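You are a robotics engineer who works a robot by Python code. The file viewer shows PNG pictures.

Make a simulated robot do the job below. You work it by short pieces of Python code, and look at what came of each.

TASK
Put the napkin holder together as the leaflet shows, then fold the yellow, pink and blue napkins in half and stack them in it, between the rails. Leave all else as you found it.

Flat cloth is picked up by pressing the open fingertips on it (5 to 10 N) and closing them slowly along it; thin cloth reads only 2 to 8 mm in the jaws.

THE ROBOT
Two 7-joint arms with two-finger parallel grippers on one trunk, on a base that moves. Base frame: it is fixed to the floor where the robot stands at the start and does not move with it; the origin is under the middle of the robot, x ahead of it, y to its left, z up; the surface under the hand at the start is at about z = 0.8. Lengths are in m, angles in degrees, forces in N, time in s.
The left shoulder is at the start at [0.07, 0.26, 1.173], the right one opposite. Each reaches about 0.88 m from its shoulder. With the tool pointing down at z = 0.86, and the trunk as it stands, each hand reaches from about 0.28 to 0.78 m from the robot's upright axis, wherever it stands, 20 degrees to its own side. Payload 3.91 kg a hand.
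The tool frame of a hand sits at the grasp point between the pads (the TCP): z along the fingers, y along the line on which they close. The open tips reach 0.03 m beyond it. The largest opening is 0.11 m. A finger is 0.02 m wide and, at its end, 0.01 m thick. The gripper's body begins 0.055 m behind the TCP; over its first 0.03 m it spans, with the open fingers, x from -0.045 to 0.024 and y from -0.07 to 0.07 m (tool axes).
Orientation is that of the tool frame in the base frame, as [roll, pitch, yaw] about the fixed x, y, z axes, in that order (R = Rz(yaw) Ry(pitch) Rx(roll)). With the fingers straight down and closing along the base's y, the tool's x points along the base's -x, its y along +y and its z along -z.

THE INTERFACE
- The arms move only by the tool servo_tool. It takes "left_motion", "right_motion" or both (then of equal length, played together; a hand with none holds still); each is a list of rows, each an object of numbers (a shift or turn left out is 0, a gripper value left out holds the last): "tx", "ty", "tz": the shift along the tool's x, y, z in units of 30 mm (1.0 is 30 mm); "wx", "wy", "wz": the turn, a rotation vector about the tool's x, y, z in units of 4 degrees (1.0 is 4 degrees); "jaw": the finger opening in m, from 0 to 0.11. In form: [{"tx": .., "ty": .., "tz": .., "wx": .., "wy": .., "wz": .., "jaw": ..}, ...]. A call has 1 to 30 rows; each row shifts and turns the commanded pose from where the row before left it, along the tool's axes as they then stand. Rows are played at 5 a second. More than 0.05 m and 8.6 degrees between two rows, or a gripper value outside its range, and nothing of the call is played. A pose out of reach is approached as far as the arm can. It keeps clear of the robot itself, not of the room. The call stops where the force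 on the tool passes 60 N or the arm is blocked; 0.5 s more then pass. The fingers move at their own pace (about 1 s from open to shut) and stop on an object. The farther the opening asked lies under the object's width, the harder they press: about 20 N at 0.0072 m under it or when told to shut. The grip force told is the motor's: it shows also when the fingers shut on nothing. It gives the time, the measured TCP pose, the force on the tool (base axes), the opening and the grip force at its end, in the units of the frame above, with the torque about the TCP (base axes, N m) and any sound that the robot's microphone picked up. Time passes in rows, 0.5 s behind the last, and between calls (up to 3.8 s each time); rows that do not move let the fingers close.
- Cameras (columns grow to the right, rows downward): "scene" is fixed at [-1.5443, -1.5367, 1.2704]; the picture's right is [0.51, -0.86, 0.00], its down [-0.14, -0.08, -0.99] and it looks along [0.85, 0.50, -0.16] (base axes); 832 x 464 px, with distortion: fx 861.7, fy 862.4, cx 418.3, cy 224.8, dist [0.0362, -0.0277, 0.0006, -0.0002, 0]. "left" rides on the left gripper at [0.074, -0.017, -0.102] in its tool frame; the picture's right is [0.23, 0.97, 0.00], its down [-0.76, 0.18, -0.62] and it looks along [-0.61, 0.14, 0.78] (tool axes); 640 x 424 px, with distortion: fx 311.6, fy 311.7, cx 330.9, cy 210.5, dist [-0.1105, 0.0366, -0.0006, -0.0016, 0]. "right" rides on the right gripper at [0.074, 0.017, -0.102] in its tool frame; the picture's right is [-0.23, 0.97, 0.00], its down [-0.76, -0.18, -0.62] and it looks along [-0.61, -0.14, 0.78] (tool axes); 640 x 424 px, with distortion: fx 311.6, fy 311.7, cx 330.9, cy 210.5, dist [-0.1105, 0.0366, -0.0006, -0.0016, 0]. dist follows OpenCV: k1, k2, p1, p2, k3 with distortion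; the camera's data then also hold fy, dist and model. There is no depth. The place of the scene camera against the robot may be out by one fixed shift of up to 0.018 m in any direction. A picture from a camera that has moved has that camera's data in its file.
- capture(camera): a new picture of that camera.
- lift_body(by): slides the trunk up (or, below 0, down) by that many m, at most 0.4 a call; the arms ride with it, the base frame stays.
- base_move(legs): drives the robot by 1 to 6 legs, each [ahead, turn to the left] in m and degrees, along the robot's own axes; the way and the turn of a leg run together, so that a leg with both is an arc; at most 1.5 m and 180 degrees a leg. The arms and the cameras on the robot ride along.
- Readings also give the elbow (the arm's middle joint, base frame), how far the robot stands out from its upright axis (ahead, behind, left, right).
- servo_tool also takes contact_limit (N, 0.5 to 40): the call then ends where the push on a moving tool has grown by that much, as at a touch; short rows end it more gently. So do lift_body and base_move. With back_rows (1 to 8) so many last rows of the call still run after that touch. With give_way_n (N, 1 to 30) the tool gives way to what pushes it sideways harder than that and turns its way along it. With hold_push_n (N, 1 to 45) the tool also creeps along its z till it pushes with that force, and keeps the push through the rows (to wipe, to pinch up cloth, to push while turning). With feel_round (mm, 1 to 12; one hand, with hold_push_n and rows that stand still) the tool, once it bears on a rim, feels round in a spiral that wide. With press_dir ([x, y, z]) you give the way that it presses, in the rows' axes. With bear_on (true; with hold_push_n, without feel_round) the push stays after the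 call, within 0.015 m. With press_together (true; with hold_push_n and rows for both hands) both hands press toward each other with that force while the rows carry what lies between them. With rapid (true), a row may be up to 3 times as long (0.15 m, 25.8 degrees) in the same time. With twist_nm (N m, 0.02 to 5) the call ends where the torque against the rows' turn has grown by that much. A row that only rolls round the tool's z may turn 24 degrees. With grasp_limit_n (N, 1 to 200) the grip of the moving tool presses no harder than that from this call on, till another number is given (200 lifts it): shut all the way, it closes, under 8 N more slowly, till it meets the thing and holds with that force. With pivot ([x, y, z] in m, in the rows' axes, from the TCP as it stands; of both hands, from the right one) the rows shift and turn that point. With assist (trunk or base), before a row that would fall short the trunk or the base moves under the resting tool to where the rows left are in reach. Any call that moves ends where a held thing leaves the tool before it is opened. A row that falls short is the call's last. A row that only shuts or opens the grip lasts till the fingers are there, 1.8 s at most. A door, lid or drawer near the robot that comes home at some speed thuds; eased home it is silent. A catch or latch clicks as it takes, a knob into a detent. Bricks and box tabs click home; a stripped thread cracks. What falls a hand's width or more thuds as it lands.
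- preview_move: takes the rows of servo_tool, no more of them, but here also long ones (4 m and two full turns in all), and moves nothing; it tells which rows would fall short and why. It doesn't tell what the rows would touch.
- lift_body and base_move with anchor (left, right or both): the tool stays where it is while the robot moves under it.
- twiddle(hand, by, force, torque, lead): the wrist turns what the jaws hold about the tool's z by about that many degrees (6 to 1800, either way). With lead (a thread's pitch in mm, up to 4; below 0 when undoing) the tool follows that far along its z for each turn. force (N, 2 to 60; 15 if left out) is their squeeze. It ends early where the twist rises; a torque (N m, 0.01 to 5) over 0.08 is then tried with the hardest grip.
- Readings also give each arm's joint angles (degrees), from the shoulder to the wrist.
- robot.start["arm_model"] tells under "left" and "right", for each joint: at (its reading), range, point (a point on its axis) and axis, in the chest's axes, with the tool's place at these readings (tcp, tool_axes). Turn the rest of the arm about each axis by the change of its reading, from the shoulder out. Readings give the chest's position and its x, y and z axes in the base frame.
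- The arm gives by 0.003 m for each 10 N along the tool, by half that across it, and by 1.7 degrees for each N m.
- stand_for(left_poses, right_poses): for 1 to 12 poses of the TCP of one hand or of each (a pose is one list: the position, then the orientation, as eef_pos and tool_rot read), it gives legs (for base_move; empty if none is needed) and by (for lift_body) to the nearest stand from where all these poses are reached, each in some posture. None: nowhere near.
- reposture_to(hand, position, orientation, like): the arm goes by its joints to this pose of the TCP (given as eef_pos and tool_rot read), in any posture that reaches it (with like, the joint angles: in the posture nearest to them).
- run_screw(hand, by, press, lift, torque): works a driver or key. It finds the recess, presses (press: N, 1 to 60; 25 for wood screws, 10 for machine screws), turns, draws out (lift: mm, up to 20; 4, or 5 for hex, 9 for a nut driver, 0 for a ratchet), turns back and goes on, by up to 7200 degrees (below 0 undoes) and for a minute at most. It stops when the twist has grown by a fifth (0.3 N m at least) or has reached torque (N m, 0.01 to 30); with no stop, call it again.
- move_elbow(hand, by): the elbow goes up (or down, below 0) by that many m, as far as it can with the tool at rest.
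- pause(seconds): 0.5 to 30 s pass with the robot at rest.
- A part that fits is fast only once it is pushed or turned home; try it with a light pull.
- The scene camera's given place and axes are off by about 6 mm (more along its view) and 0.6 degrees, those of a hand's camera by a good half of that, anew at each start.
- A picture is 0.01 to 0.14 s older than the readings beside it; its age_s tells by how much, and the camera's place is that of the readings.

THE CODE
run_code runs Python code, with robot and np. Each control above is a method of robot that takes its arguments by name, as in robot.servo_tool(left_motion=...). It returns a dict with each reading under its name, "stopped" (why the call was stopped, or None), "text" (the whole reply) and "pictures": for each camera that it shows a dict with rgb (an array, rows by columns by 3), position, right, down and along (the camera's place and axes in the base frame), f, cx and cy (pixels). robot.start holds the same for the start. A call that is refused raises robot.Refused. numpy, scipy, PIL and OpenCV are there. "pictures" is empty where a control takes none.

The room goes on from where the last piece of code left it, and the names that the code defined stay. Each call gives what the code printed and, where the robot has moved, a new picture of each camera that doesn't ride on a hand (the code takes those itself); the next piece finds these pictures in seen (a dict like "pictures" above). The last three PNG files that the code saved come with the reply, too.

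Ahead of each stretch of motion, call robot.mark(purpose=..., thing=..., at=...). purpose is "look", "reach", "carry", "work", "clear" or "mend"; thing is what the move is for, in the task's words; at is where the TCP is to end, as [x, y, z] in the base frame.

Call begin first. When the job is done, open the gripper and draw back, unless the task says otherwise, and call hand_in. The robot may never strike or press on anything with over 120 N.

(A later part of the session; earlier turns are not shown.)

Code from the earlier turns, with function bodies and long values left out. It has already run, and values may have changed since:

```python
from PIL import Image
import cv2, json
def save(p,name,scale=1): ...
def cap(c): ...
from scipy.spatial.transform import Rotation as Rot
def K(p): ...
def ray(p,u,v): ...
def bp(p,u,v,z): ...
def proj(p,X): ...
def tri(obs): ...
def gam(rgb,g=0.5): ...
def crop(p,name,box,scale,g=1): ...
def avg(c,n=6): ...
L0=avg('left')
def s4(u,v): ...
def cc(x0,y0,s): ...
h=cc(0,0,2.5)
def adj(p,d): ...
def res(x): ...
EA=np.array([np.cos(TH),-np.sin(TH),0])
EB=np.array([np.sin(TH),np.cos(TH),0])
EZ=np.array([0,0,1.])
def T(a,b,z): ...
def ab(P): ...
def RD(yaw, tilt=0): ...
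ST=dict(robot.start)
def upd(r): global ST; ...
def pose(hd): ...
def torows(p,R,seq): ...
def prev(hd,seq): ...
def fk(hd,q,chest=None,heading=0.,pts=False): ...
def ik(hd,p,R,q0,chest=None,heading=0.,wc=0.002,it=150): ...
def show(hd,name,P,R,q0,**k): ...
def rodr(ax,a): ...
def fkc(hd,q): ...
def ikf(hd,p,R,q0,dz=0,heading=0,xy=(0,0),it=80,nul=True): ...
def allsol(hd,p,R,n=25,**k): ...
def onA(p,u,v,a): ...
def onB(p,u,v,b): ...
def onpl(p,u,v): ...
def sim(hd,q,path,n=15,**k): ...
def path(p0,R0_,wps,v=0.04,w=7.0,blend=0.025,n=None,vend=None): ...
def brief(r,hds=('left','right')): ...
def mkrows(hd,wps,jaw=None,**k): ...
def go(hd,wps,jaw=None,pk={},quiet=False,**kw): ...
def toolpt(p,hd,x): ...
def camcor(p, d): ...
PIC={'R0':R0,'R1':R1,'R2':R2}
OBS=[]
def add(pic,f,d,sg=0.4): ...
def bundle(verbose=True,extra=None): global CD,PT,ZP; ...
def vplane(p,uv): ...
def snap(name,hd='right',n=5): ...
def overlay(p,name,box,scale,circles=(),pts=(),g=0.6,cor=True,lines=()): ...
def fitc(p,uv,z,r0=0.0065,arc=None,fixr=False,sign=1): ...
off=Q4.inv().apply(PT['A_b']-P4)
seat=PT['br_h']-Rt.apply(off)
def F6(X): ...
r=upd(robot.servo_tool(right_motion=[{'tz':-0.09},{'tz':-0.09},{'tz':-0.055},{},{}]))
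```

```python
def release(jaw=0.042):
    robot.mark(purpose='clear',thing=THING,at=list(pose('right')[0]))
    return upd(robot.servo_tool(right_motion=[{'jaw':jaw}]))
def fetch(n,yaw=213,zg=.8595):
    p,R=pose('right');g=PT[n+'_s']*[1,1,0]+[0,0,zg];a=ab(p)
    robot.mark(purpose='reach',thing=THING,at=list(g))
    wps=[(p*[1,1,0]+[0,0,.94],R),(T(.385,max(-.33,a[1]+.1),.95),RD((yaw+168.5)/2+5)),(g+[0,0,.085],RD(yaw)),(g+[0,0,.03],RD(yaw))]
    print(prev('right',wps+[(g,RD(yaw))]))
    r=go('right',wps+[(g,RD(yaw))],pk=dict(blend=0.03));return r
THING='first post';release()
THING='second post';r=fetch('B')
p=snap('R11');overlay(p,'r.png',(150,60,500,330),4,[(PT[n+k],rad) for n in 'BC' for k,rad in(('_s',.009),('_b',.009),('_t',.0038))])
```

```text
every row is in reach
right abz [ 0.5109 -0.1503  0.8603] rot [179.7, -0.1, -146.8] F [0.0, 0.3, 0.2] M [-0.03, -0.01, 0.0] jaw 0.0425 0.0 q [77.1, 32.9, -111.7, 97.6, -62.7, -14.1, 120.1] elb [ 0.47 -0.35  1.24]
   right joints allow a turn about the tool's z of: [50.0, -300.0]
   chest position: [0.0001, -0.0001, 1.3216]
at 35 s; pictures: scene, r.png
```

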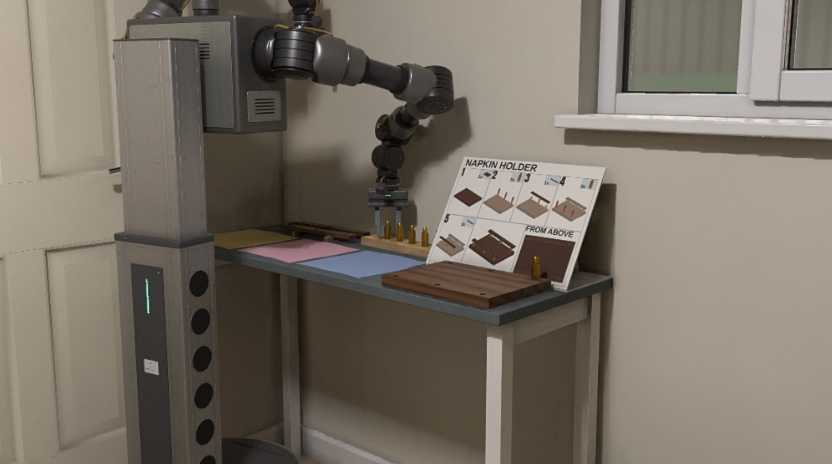

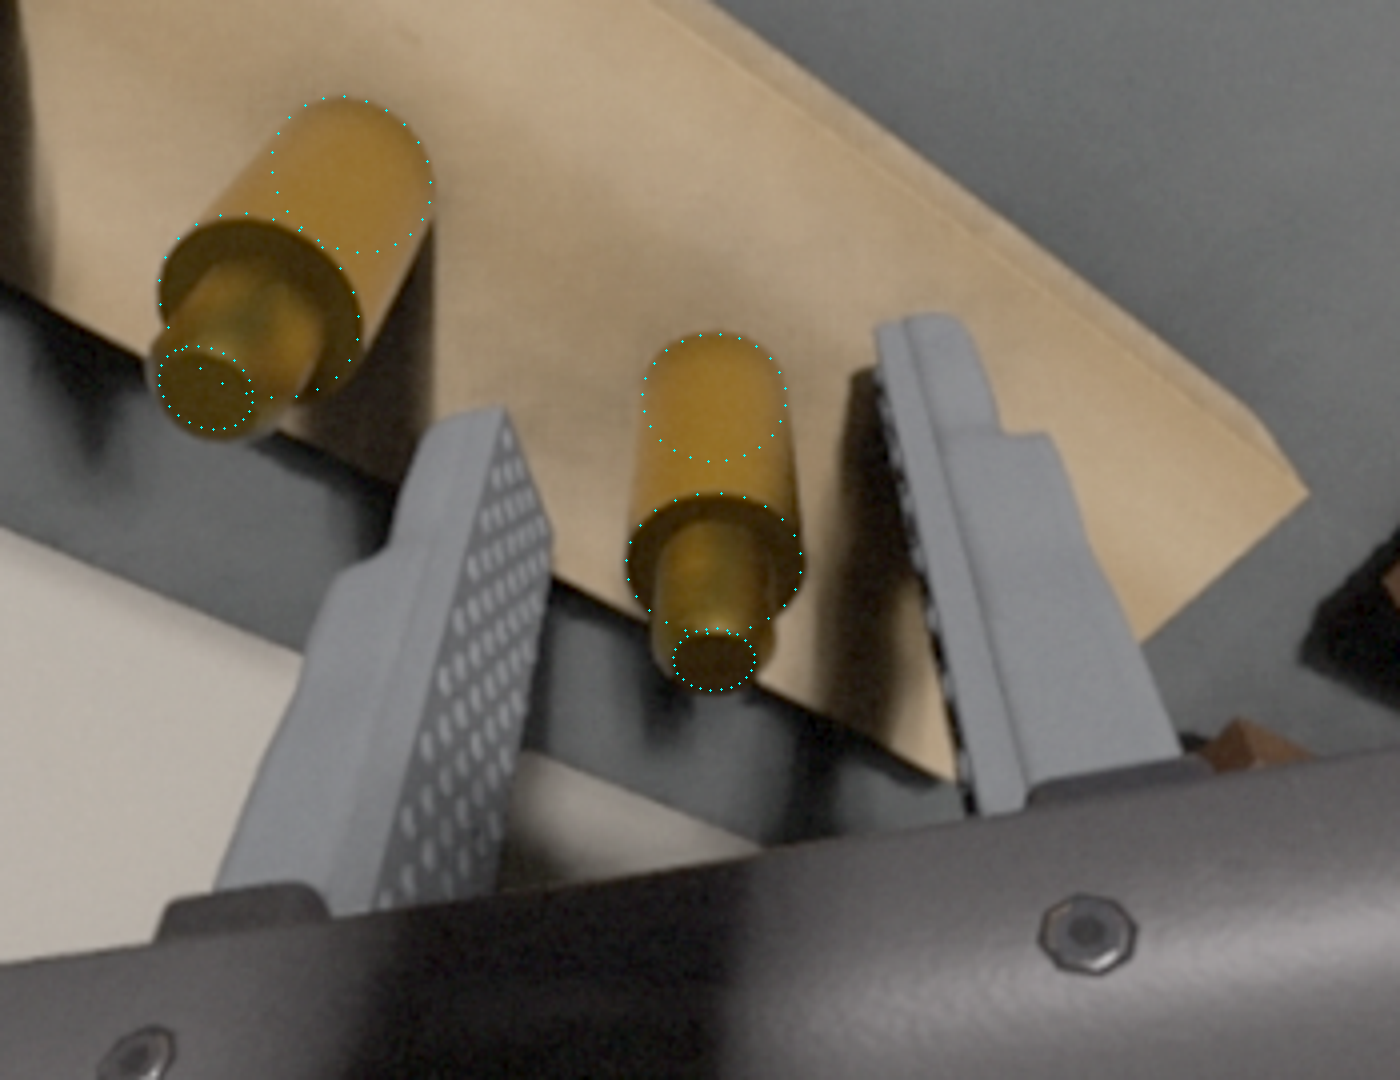

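```python
def grip(n):
    global off
    r=upd(robot.servo_tool(right_motion=[{'jaw':0.0}]));brief(r,('right',))
    P,Q=pose('right');off=Q.inv().apply(PT[n+'_b']-P);off[1]=0.0003;print('off',off.round(4))
    return 0.016<ST['right_grip_width']<0.020
def carry(hole,Rt,via=None,zh=.035):
    p,R=pose('right');seat=hole-Rt.apply(off)
    robot.mark(purpose='carry',thing=THING,at=list(seat))
    mid=R*Rot.from_rotvec((R.inv()*Rt).as_rotvec()*.4)
    wps=[(p+[0,0,.085],R),(T(.385,-.33,.95) if via is None else via,mid),(seat+[0,0,.085],Rt),(seat+[0,0,zh],Rt)]
    t=prev('right',wps);print(t)
    if 'every row' not in t: return None
    return go('right',wps,pk=dict(blend=0.03))
def lookhole(name,n):
    p=snap(name);P,rad,px=fitc(p,proj(camcor(p,CD),PT[n+'_h'])[0],ZP['h'],arc=(-11.5+70,-11.5+290),fixr=True,r0=.0062)
    print(n,'seen',ab(P).round(4),'model',ab(PT[n+'_h']).round(4))
    overlay(p,'r.png',(240,60,440,260),6,[(P,.0062),(toolpt(p,'right',off*(1-.0352/np.linalg.norm(off))),.009)]);return P
if grip('B'):
    r=carry(PT['bm_h'],RD(168.5));Hh=lookhole('R12','bm')
```

```text
right abz [ 0.5109 -0.1501  0.861 ] rot [179.7, 0.0, -146.7] F [0.6, 1.4, 3.2] M [-0.04, -0.07, 0.0] jaw 0.0184 19.7 q [77.2, 32.9, -111.6, 97.7, -62.7, -14.1, 120.1] elb [ 0.47 -0.35  1.24]
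   right joints allow a turn about the tool's z of: [50.0, -300.0]
   chest position: [0.0001, 0.0001, 1.3216]
off [-0.0002  0.0003  0.04  ]
every row is in reach
right abz [ 0.3658 -0.6226  0.8986] rot [-179.9, 0.2, 168.4] F [-0.2, 0.2, -0.8] M [-0.01, -0.02, -0.01] jaw 0.0184 20.1 q [82.0, 96.3, -119.8, 92.3, -52.1, -0.7, 97.2] elb [ 0.18 -0.62  1.31]
   right joints allow a turn about the tool's z of: [70.0, -270.0]
   chest position: [0.0001, -0.0005, 1.3221]
bm seen [ 0.3686 -0.6229  0.8235] model [ 0.368  -0.6226  0.8235]
at 42 s; pictures: scene, r.png
```

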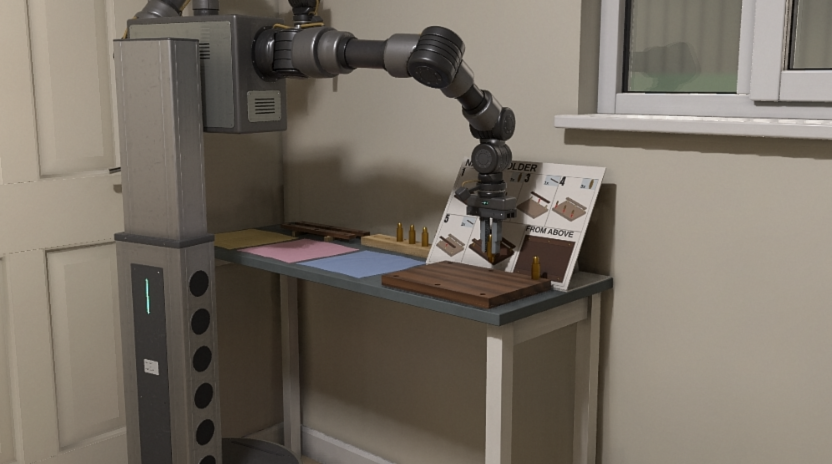

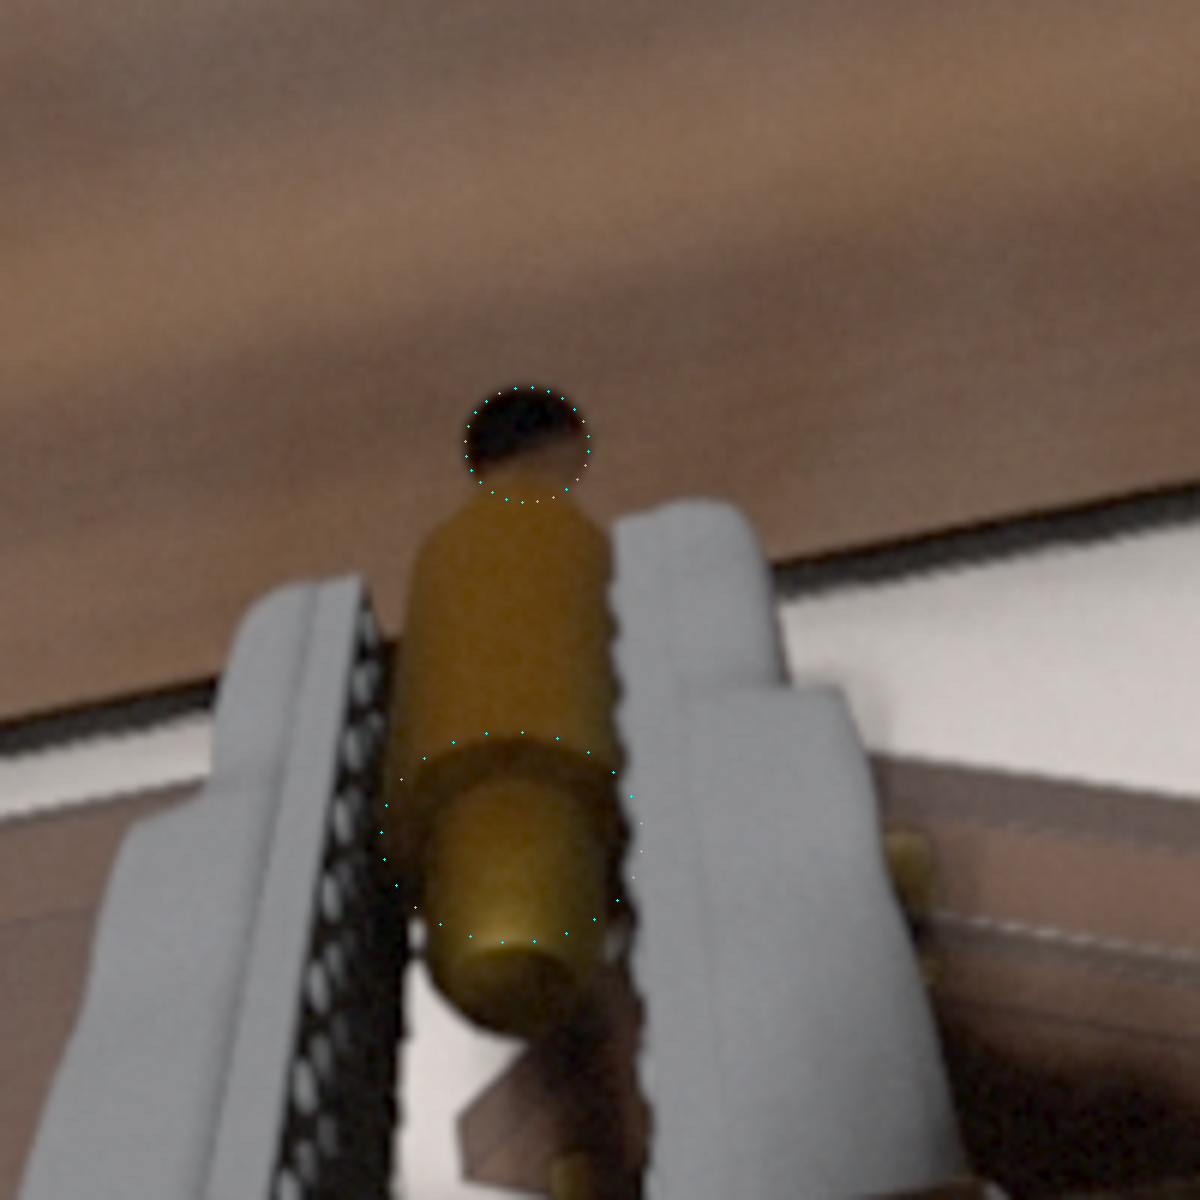

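```python
def insert(hole,Rt,lim=24):
    global seat
    seat=hole-Rt.apply(off);print('seat',ab(seat).round(4))
    robot.mark(purpose='work',thing=THING,at=list(seat))
    return go('right',[(seat+[0,0,.021],Rt),(seat-[0,0,.012],Rt)],pk=dict(v=0.005,blend=0.004),contact_limit=lim)
def seatview(name,hole):
    p=snap(name);overlay(p,'r.png',(240,60,440,260),6,[(hole,.009),(hole+[0,0,.036],.009),(hole+[0,0,.0508],.0038)])
Hh=(Hh+PT['bm_h'])/2
r=insert(Hh,RD(168.5));seatview('R13',Hh)
```

```text
seat [ 0.3681 -0.623   0.8635]
right abz [ 0.3679 -0.6224  0.8589] rot [-179.9, 0.1, 168.2] F [-1.1, -2.2, 19.4] M [-0.03, 0.04, -0.07] jaw 0.0187 19.9 q [76.4, 90.5, -125.6, 87.4, -40.8, 2.1, 99.6] elb [ 0.21 -0.61  1.3 ]
   right joints allow a turn about the tool's z of: [70.0, -270.0]
   chest position: [-0.0009, 0.0022, 1.3221]
at 44 s; pictures: scene, r.png
```

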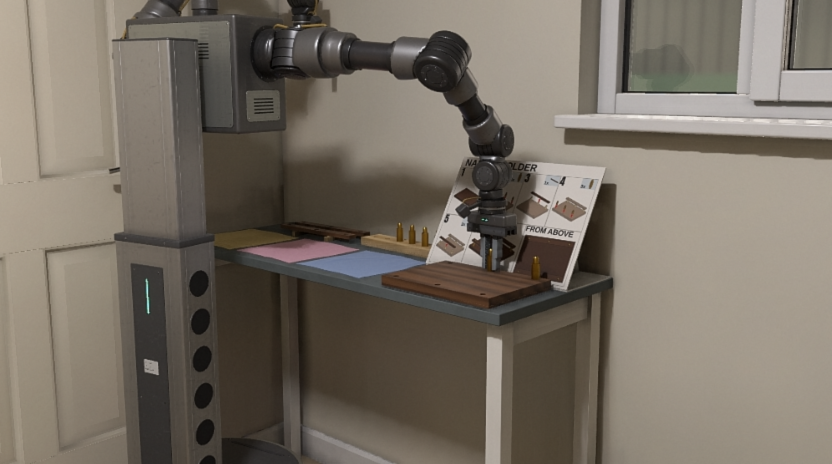

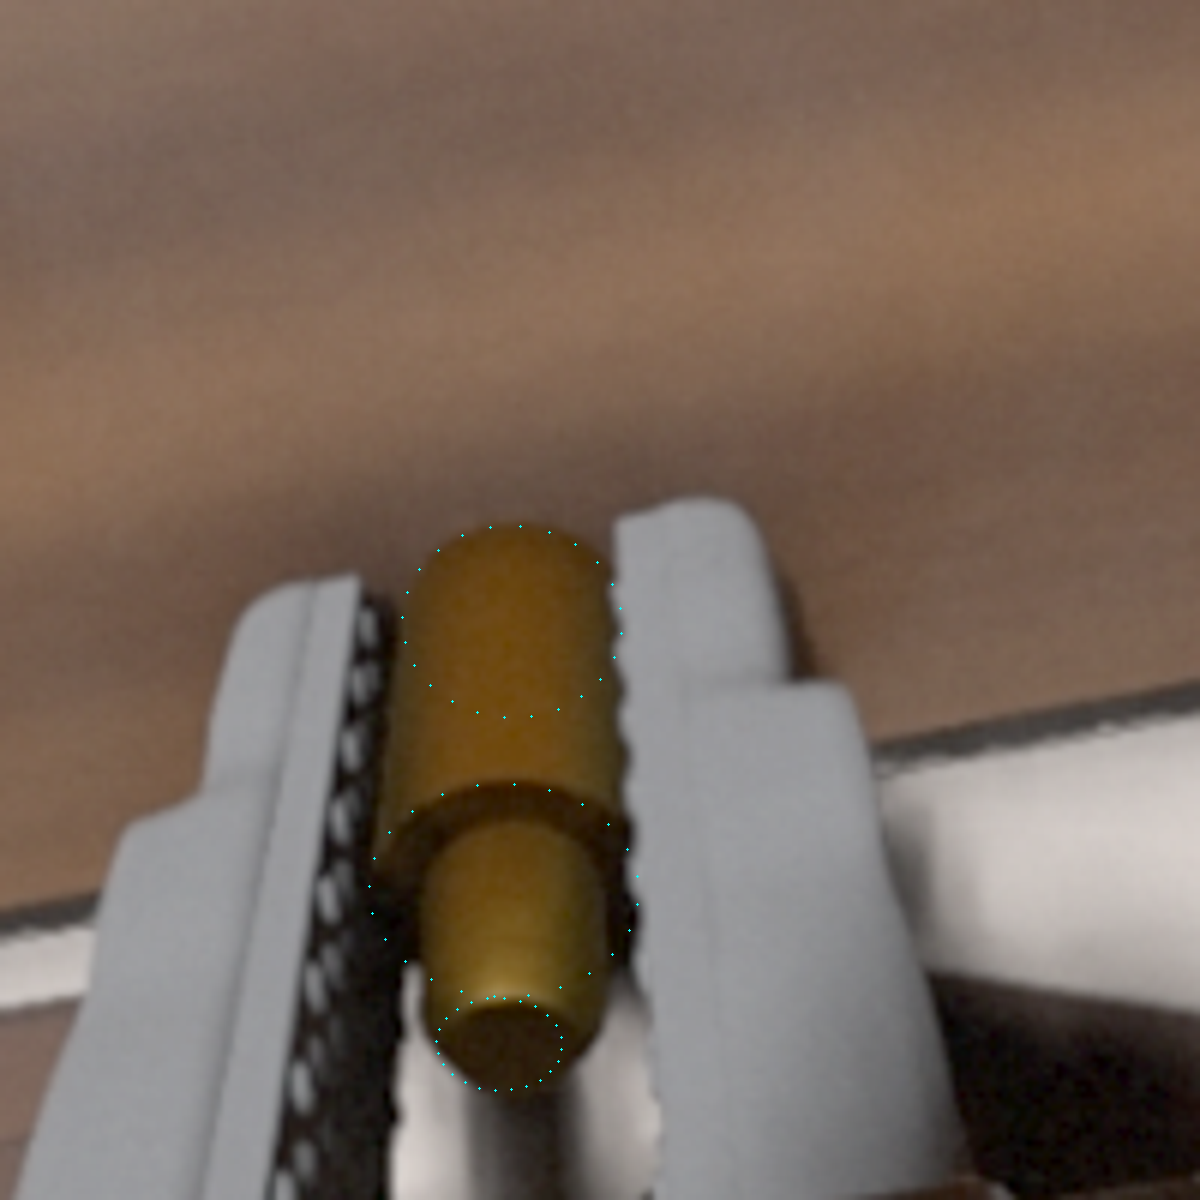

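```python
def pullcheck(want=4.0,k=2.6):
    z0=pose('right')[0][2];d=(ST['right_wrist_force'][2]+want)/k*1e-3
    p,R=pose('right');t=R.inv().apply([0,0,d/3])/0.03
    r=upd(robot.servo_tool(right_motion=[dict(tx=float(t[0]),ty=float(t[1]),tz=float(t[2]))]*3+[{},{}]));brief(r,('right',))
    dz=pose('right')[0][2]-z0;print('rise',round(dz,4));return dz<0.0008 and ST['right_wrist_force'][2]<-2
ok=pullcheck();print(ok)
if ok:
    release();THING='third post';r=fetch('C')
    p=snap('R14');overlay(p,'r.png',(150,60,500,330),4,[(PT[n+k],rad) for n in 'CD' for k,rad in(('_s',.009),('_b',.009),('_t',.0038))])
    S=avg('scene');crop(S,'s.png',(440,235,560,295),12,0.8)
```

```text
right abz [ 0.368  -0.6227  0.8589] rot [179.7, -0.3, 168.4] F [-0.8, 2.7, -4.6] M [0.03, 0.03, -0.01] jaw 0.0184 20.1 q [76.5, 90.7, -125.1, 87.6, -41.6, 2.3, 99.3] elb [ 0.21 -0.61  1.3 ]
   right joints allow a turn about the tool's z of: [70.0, -270.0]
   chest position: [0.0001, -0.0005, 1.3219]
rise 0.0
True
every row is in reach
right abz [ 0.5072 -0.1999  0.858 ] rot [-179.7, -0.4, -147.3] F [-0.2, 0.2, 0.2] M [-0.03, -0.03, -0.01] jaw 0.0425 0.1 q [75.0, 40.0, -109.3, 99.7, -63.5, -16.2, 115.3] elb [ 0.45 -0.4   1.23]
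   right joints allow a turn about the tool's z of: [60.0, -290.0]
   chest position: [0.0002, -0.0001, 1.3224]
at 51 s; pictures: scene, r.png, s.png
```

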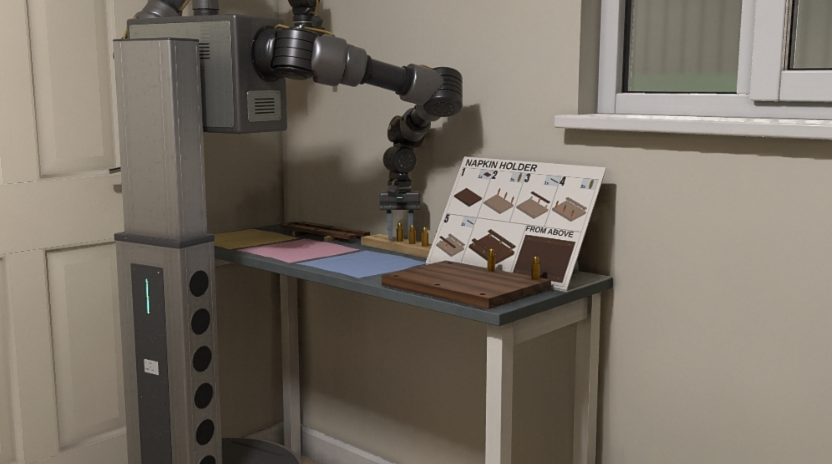

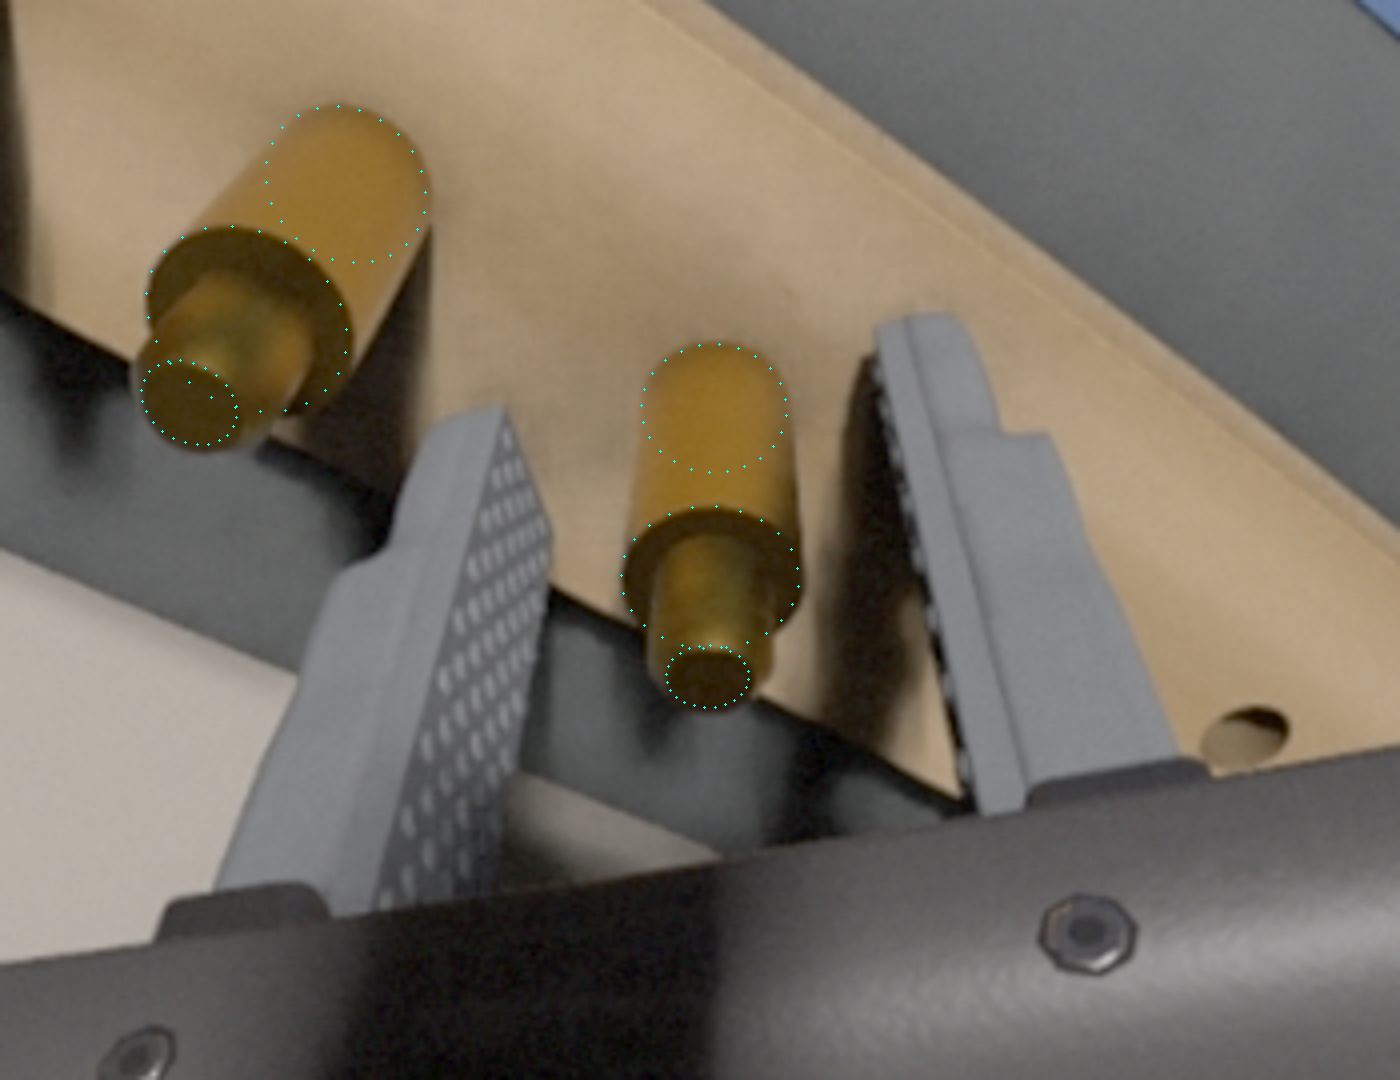

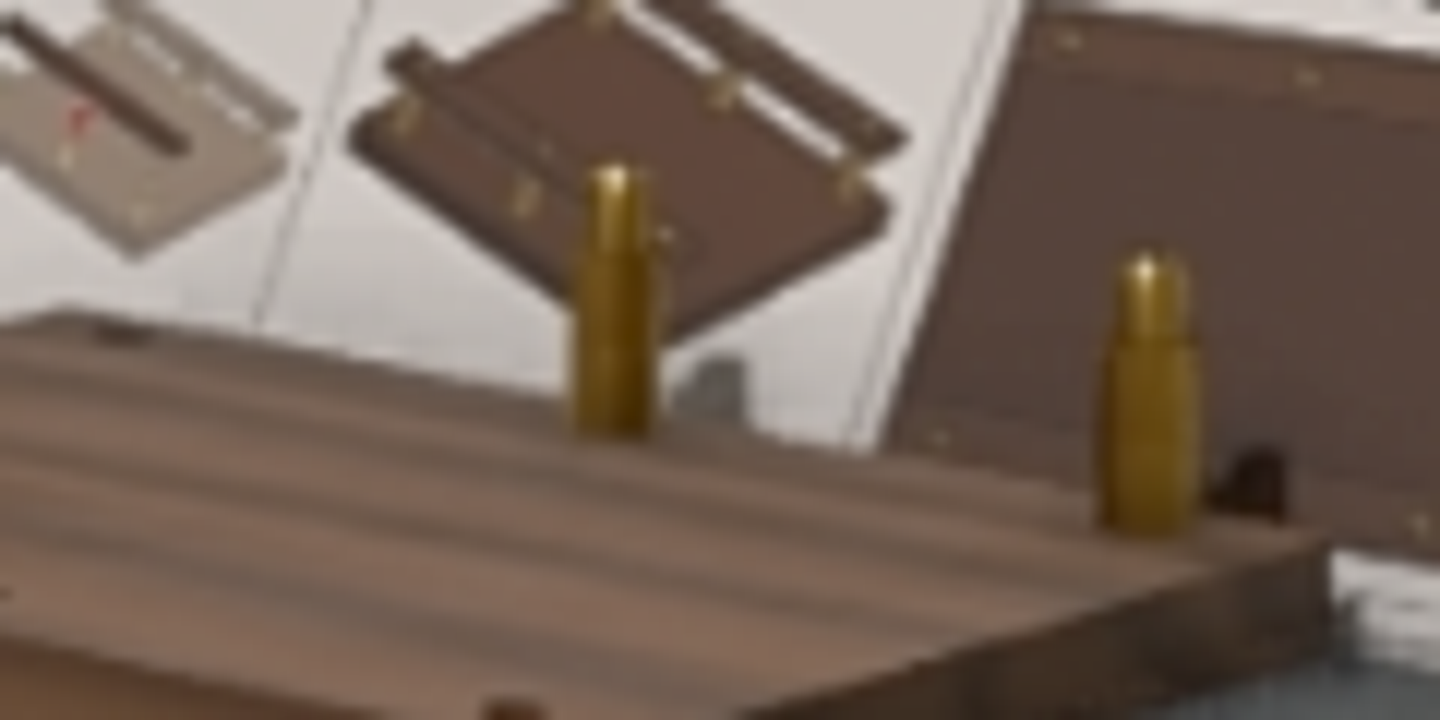

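```python
if grip('C'):
    r=carry(PT['bl_h'],RD(168.5),via=T(.395,-.32,.95));Hh=lookhole('R15','bl')
```

```text
right abz [ 0.5076 -0.2002  0.8582] rot [-179.7, -0.4, -147.3] F [-0.4, 0.3, 0.2] M [0.0, 0.01, -0.01] jaw 0.0184 20.2 q [75.0, 40.0, -109.3, 99.7, -63.5, -16.1, 115.2] elb [ 0.45 -0.4   1.23]
   right joints allow a turn about the tool's z of: [60.0, -290.0]
   chest position: [0.0004, -0.0003, 1.3224]
off [-0.0005  0.0003  0.0372]
every row is in reach
right abz [ 0.3695 -0.4986  0.8947] rot [179.9, 0.4, 168.7] F [0.1, 0.3, -0.7] M [-0.04, 0.01, -0.01] jaw 0.0184 19.9 q [76.0, 90.5, -115.1, 112.7, -52.8, -14.1, 118.6] elb [ 0.22 -0.61  1.3 ]
   right joints allow a turn about the tool's z of: [50.0, -290.0]
   chest position: [-0.0001, -0.0004, 1.3214]
bl seen [ 0.3694 -0.4975  0.8235] model [ 0.3689 -0.4977  0.8235]
at 55 s; pictures: scene, r.png
```

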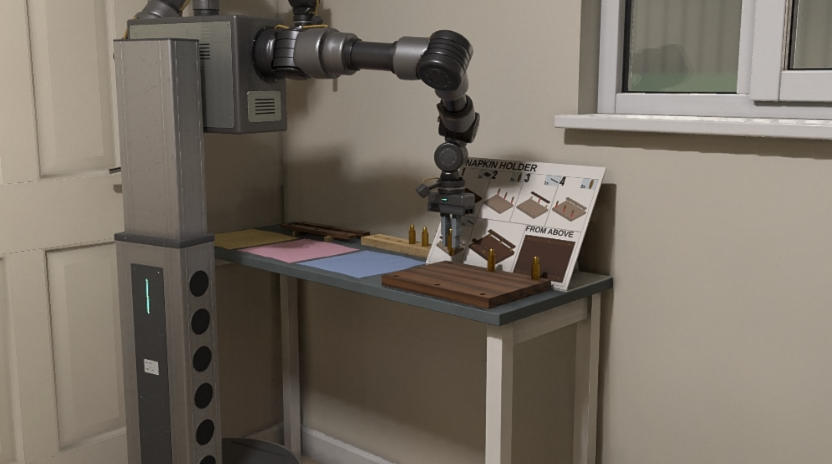

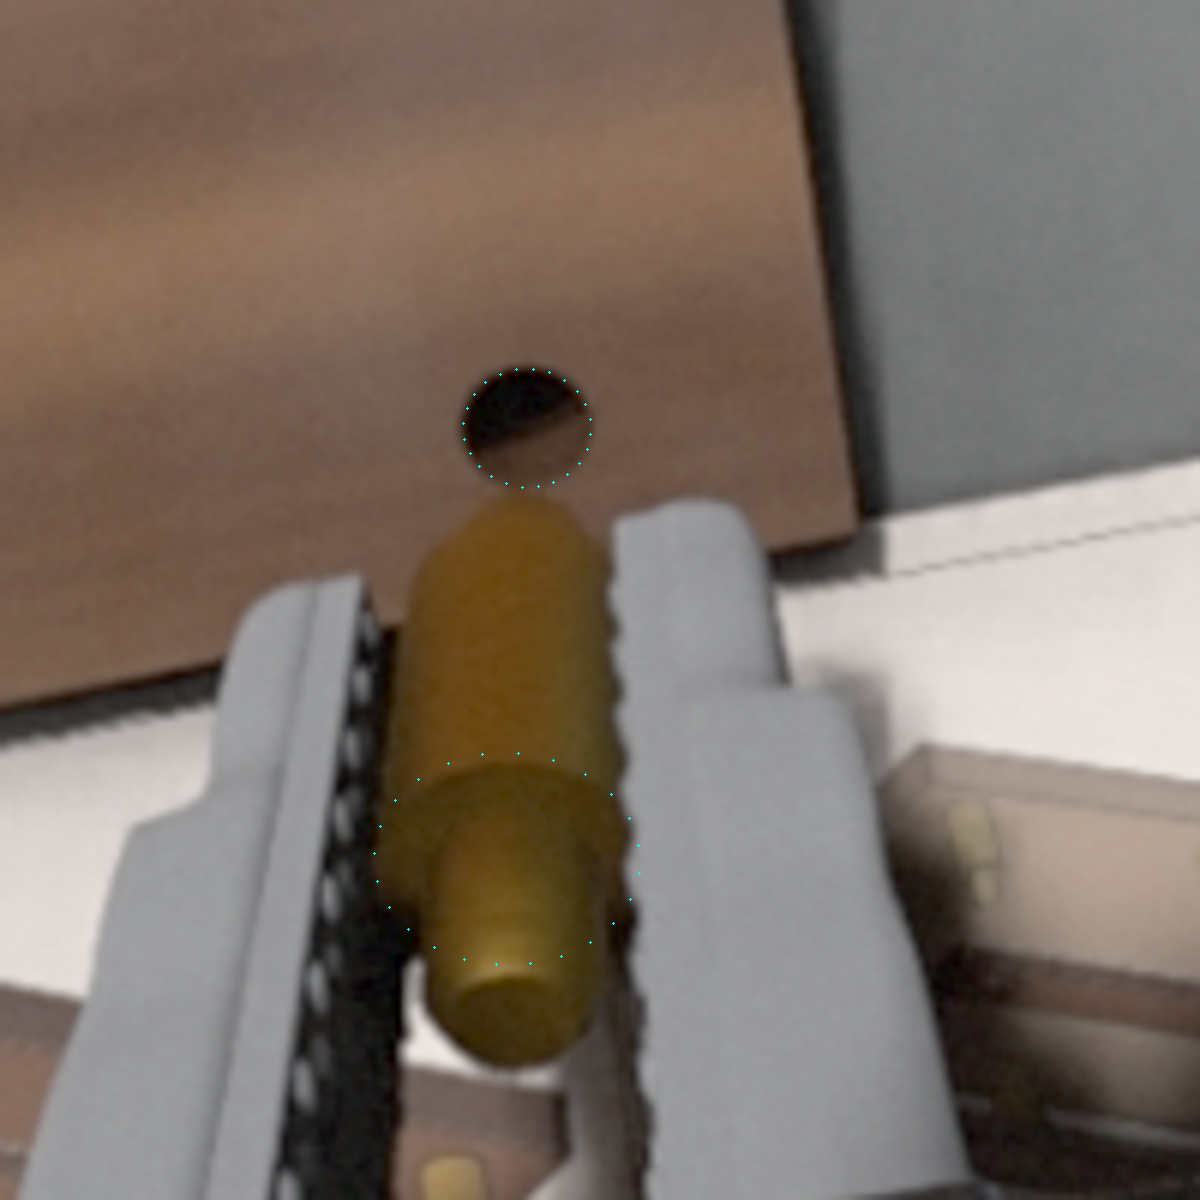

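```python
Hh=(Hh+PT['bl_h'])/2
r=insert(Hh,RD(168.5));seatview('R16',Hh)
if pose('right')[0][2]<seat[2]+.0005: print(pullcheck())
```

```text
seat [ 0.3687 -0.4979  0.8607]
right abz [ 0.369  -0.4973  0.8558] rot [-179.9, -0.1, 168.4] F [-2.0, -1.9, 19.4] M [-0.02, -0.03, -0.06] jaw 0.0187 20.1 q [70.4, 85.8, -118.0, 107.6, -44.2, -14.3, 117.7] elb [ 0.24 -0.6   1.29]
   right joints allow a turn about the tool's z of: [50.0, -290.0]
   chest position: [-0.0011, 0.0015, 1.3215]
right abz [ 0.3692 -0.4974  0.8558] rot [-180.0, -0.3, 168.7] F [-0.8, 1.4, -5.5] M [0.0, -0.04, -0.02] jaw 0.0184 19.9 q [70.4, 85.9, -117.7, 107.9, -44.7, -14.3, 117.7] elb [ 0.24 -0.6   1.29]
   right joints allow a turn about the tool's z of: [50.0, -290.0]
   chest position: [0.0003, -0.0007, 1.3212]
rise 0.0
True
at 59 s; pictures: scene, r.png
```

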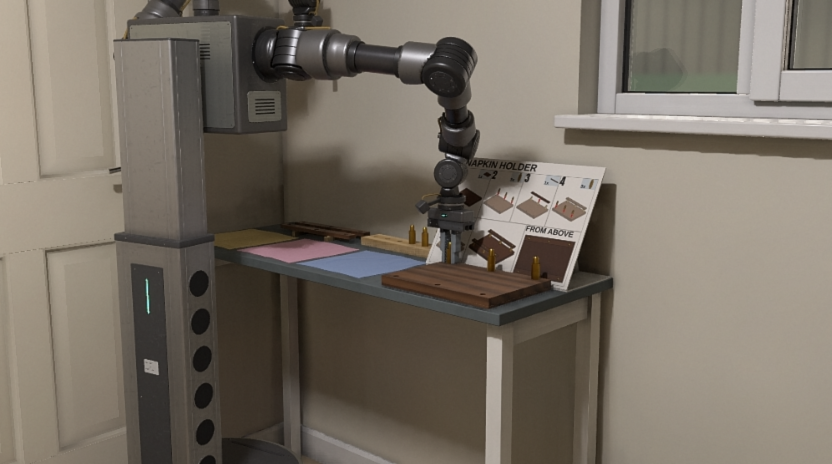

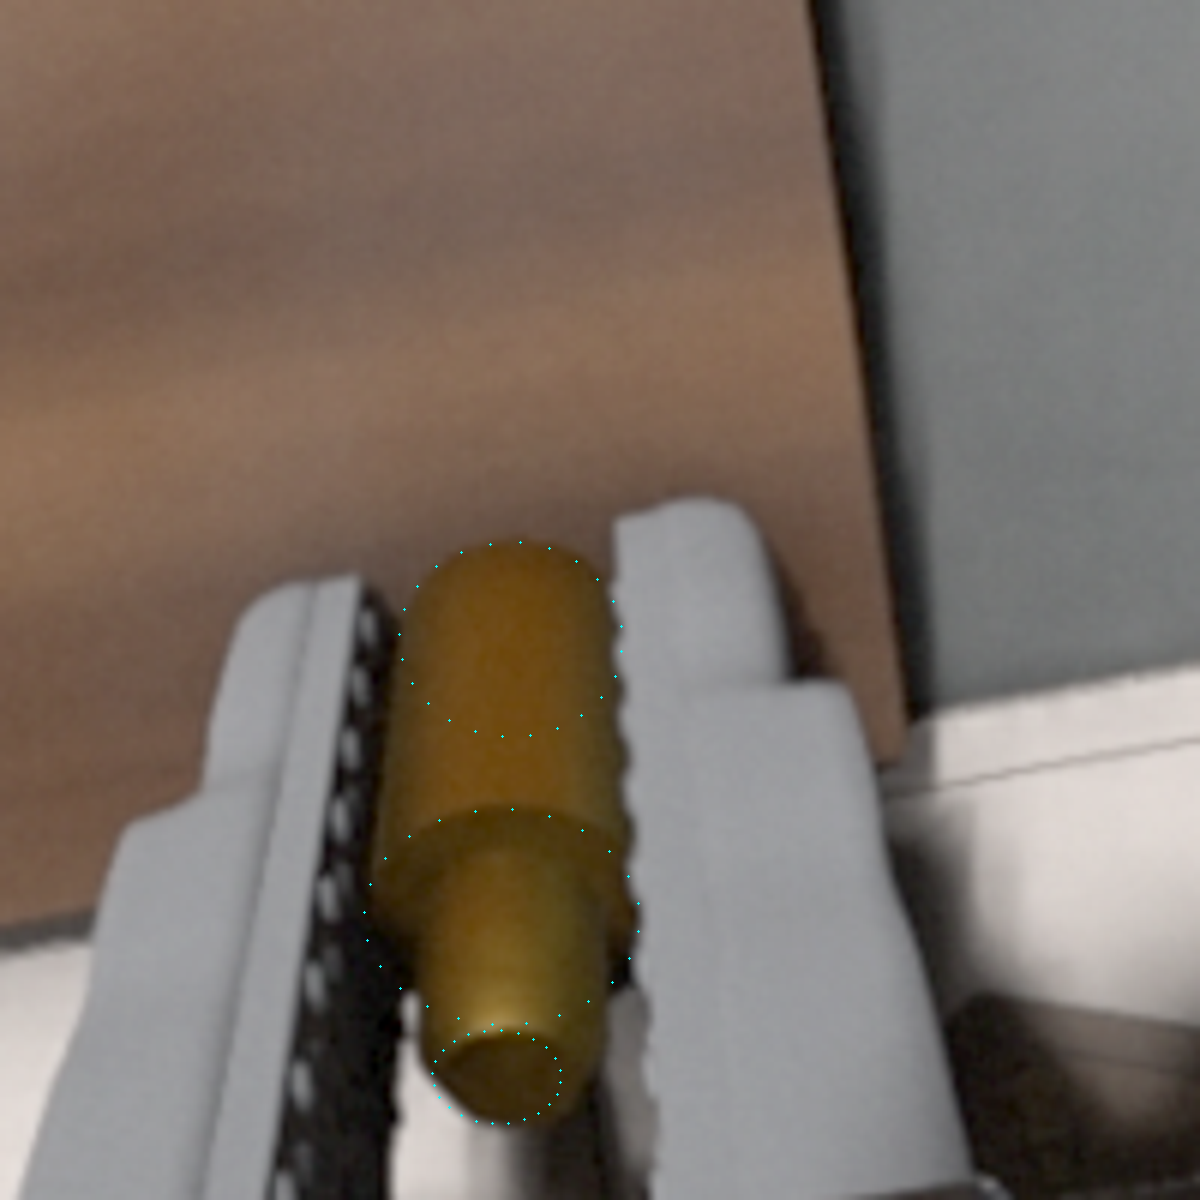

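```python
release(0.048);THING='first rail'
p,R=pose('right')
robot.mark(purpose='reach',thing=THING,at=list(T(.47,.106,.841)))
wps=[(p*[1,1,0]+[0,0,.94],R),(T(.40,-.30,.95),RD(205)),(T(.472,.015,.93),RD(258.5))]
print(prev('right',wps+[(T(.47,.106,.88),RD(258.5)),(T(.47,.106,.841),RD(258.5))]))
r=go('right',wps,pk=dict(blend=0.03))
p=snap('R17');overlay(p,'r.png',(0,0,640,330),2.5,[(T(.47,b,.823),.006) for b in(-.019,.106,.231)],g=.5)
```

```text
every row is in reach
right abz [0.4716 0.0141 0.9306] rot [-179.9, -0.3, -101.8] F [-0.1, 0.1, 0.4] M [-0.03, -0.02, -0.01] jaw 0.0486 0.1 q [86.1, 9.7, -110.9, 98.4, -69.4, -7.0, 100.0] elb [ 0.5  -0.2   1.28]
   right joints allow a turn about the tool's z of: [70.0, -280.0]
   chest position: [0.0003, -0.0002, 1.3204]
at 65 s; pictures: scene, r.png
```

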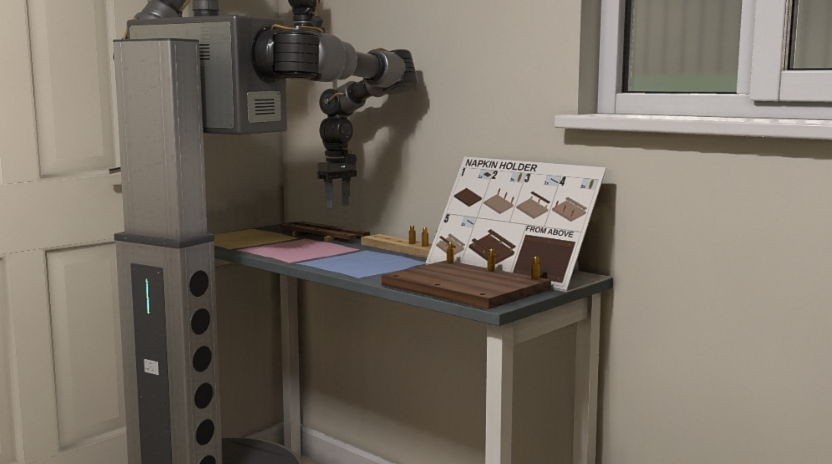

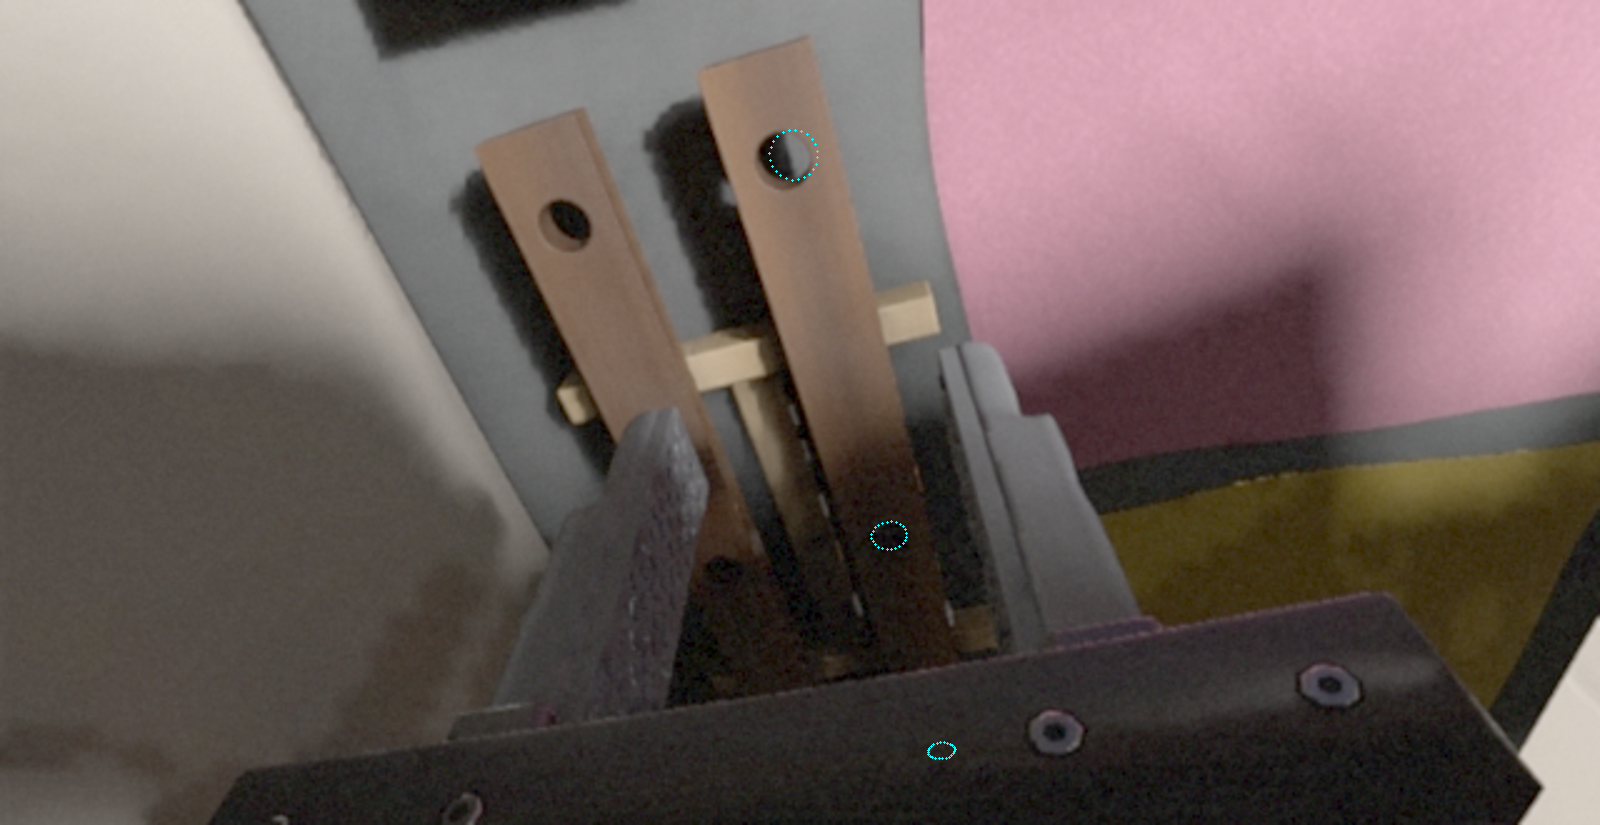

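```python
p=PIC['R17']
for n,uv in dict(r2a=(784,161),r1a=(565,225)).items():
    P,rad,px=fitc(p,h(*uv),0.823,r0=.0068);print(n,ab(P).round(4),rad);OBS.append(('R17',n,px,0.4))
bundle()
ZR=0.823;c=camcor(p,CD)
for n,uv in dict(r2b=(889,538),r1b=(723,570)).items():
    P,rad,px=fitc(p,h(*uv),ZR,r0=.0066,fixr=True);print(n,ab(P).round(4));PT[n]=P
def ortho(p,a0,a1,b0,b1,z,res=0.0002,g=0.5,cor=True):
    c=camcor(p,CD) if cor else p;A,B=np.meshgrid(np.arange(a1,a0,-res),np.arange(b1,b0,-res),indexing='ij')
    X=A[...,None]*EA+B[...,None]*EB+z*EZ;uv=proj(c,X.reshape(-1,3)).reshape(A.shape+(2,)).astype(np.float32)
    d=X-c['position'];cosang=(d@c['along'])/np.linalg.norm(d,axis=2);uv[cosang<0.5]=-10
    im=gam(cv2.remap(p['rgb'],uv[...,0],uv[...,1],cv2.INTER_CUBIC),g);return im
def grid(im,a0,a1,b0,b1,res,step=0.02):
    im=np.ascontiguousarray(im)
    for a in np.arange(np.ceil(a0/step)*step,a1,step):
        y=int((a1-a)/res);cv2.line(im,(0,y),(14,y),(0,255,0),1);cv2.putText(im,'%.2f'%a,(16,y+4),0,.45,(0,255,0))
        for b in np.arange(np.ceil(b0/step)*step,b1,step): cv2.circle(im,(int((b1-b)/res),y),1,(0,255,0),-1)
    for b in np.arange(np.ceil(b0/step)*step,b1,step):
        x=int((b1-b)/res);cv2.line(im,(x,0),(x,10),(0,255,0),1);cv2.putText(im,'%.2f'%b,(x-18,24),0,.45,(0,255,0))
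    return im
bx=(.42,.58,-.06,.2);Image.fromarray(grid(ortho(p,*bx,ZR,g=.4),*bx,.0002)).save('r.png')
for n,uv in dict(r1a=(640,92),r1b=(927,218),r1c=(1162,332),r2b=(997,78),r2c=(1246,215)).items(): print('L0',n,ab(bp(L0,*h(*uv),ZR)).round(4))
```

```text
r2a [ 0.4722 -0.0184  0.823 ] 0.006967611715752293
r1a [ 0.5333 -0.0168  0.823 ] 0.006801254479653222
cam [ 0.0026 -0.0019  0.0006  0.0044  0.001   0.0029] sd [0.0003 0.001  0.0015 0.0023 0.0018 0.0015] tip [0.0295 0.0095 0.0557] {'b': np.float64(0.8214), 'h': np.float64(0.8238), 's': np.float64(0.8566), 't': np.float64(0.8713)} rms 0.42 max 2.0
A [ 0.5136 -0.0994  0.8566] [0.0008 0.0004]
B [ 0.5101 -0.1493  0.8566] [0.0008 0.0004]
C [ 0.5067 -0.1992  0.8566] [0.0008 0.0004]
D [ 0.5033 -0.2492  0.8566] [0.0008 0.0004]
E [ 0.4997 -0.2993  0.8566] [0.0009 0.0005]
F [ 0.4965 -0.3491  0.8566] [0.0009 0.0005]
bl [ 0.3687 -0.4976  0.8238] [0.0011 0.0011]
blue [ 0.4278 -0.1458  0.7971] [0.0008 0.0006]
bm [ 0.3678 -0.6226  0.8238] [0.0009 0.0006]
br [ 0.3667 -0.7476  0.8238] [0.0009 0.0008]
l1 [ 0.4672 -0.5015  0.9227] [0.0015 0.0018]
l2 [ 0.469  -0.4011  0.9205] [0.002  0.0006]
l3 [ 0.4663 -0.6018  0.9257] [0.0011 0.0023]
pink [ 0.4227 -0.1252  0.7975] [0.0008 0.0007]
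r1a [ 0.533  -0.0172  0.8228] [0.0011 0.0008]
r2a [ 0.4723 -0.0188  0.8231] [0.0008 0.0009]
r2b [0.4701 0.1068 0.823 ]
r1b [0.5298 0.1078 0.823 ]
L0 r1a [ 0.5315 -0.0183  0.823 ]
L0 r1b [0.5286 0.1067 0.823 ]
L0 r1c [0.5267 0.2316 0.823 ]
L0 r2b [0.4692 0.1054 0.823 ]
L0 r2c [0.4665 0.2305 0.823 ]
at 65 s; pictures: r.png
```

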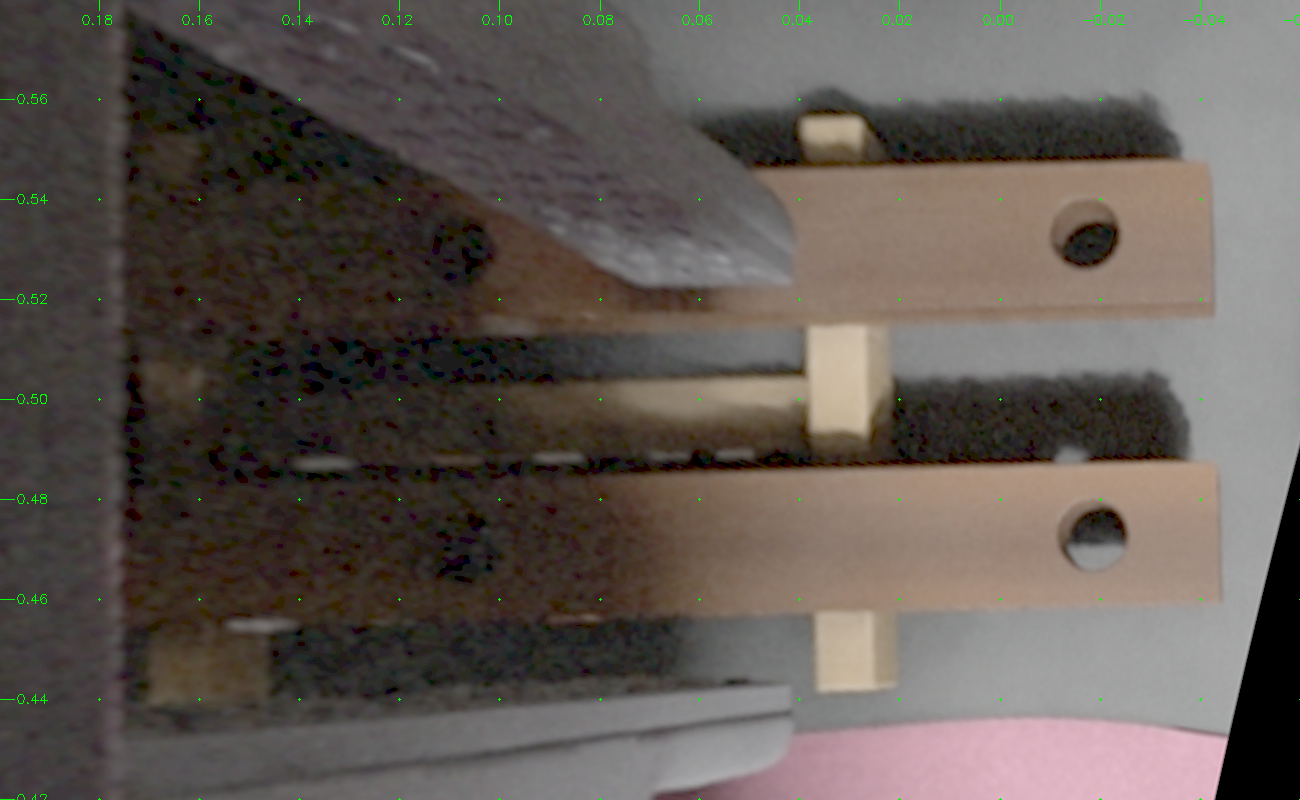

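```python
RM=T(.4697,.1062,.823);Rr=RD(259.7);g=RM*[1,1,0]+[0,0,.841]
r=go('right',[(g+[0,0,.045],Rr),(g,Rr)],jaw=0.045,pk=dict(v=0.03,blend=0.02))
p=snap('R18',n=10);bx=(.42,.56,.02,.17);Image.fromarray(grid(ortho(p,*bx,ZR,res=.00015,g=.4),*bx,.00015)).save('r.png')
```

```text
right abz [0.4698 0.107  0.8414] rot [179.9, 0.2, -100.3] F [-0.1, 0.3, 0.3] M [-0.03, -0.02, 0.0] jaw 0.0456 0.0 q [75.4, -6.2, -114.6, 70.3, -63.4, -6.1, 88.5] elb [ 0.46 -0.1   1.21]
   right joints allow a turn about the tool's z of: [100.0, -280.0]
   chest position: [0.0002, 0.0003, 1.3204]
at 67 s; pictures: scene, r.png
```

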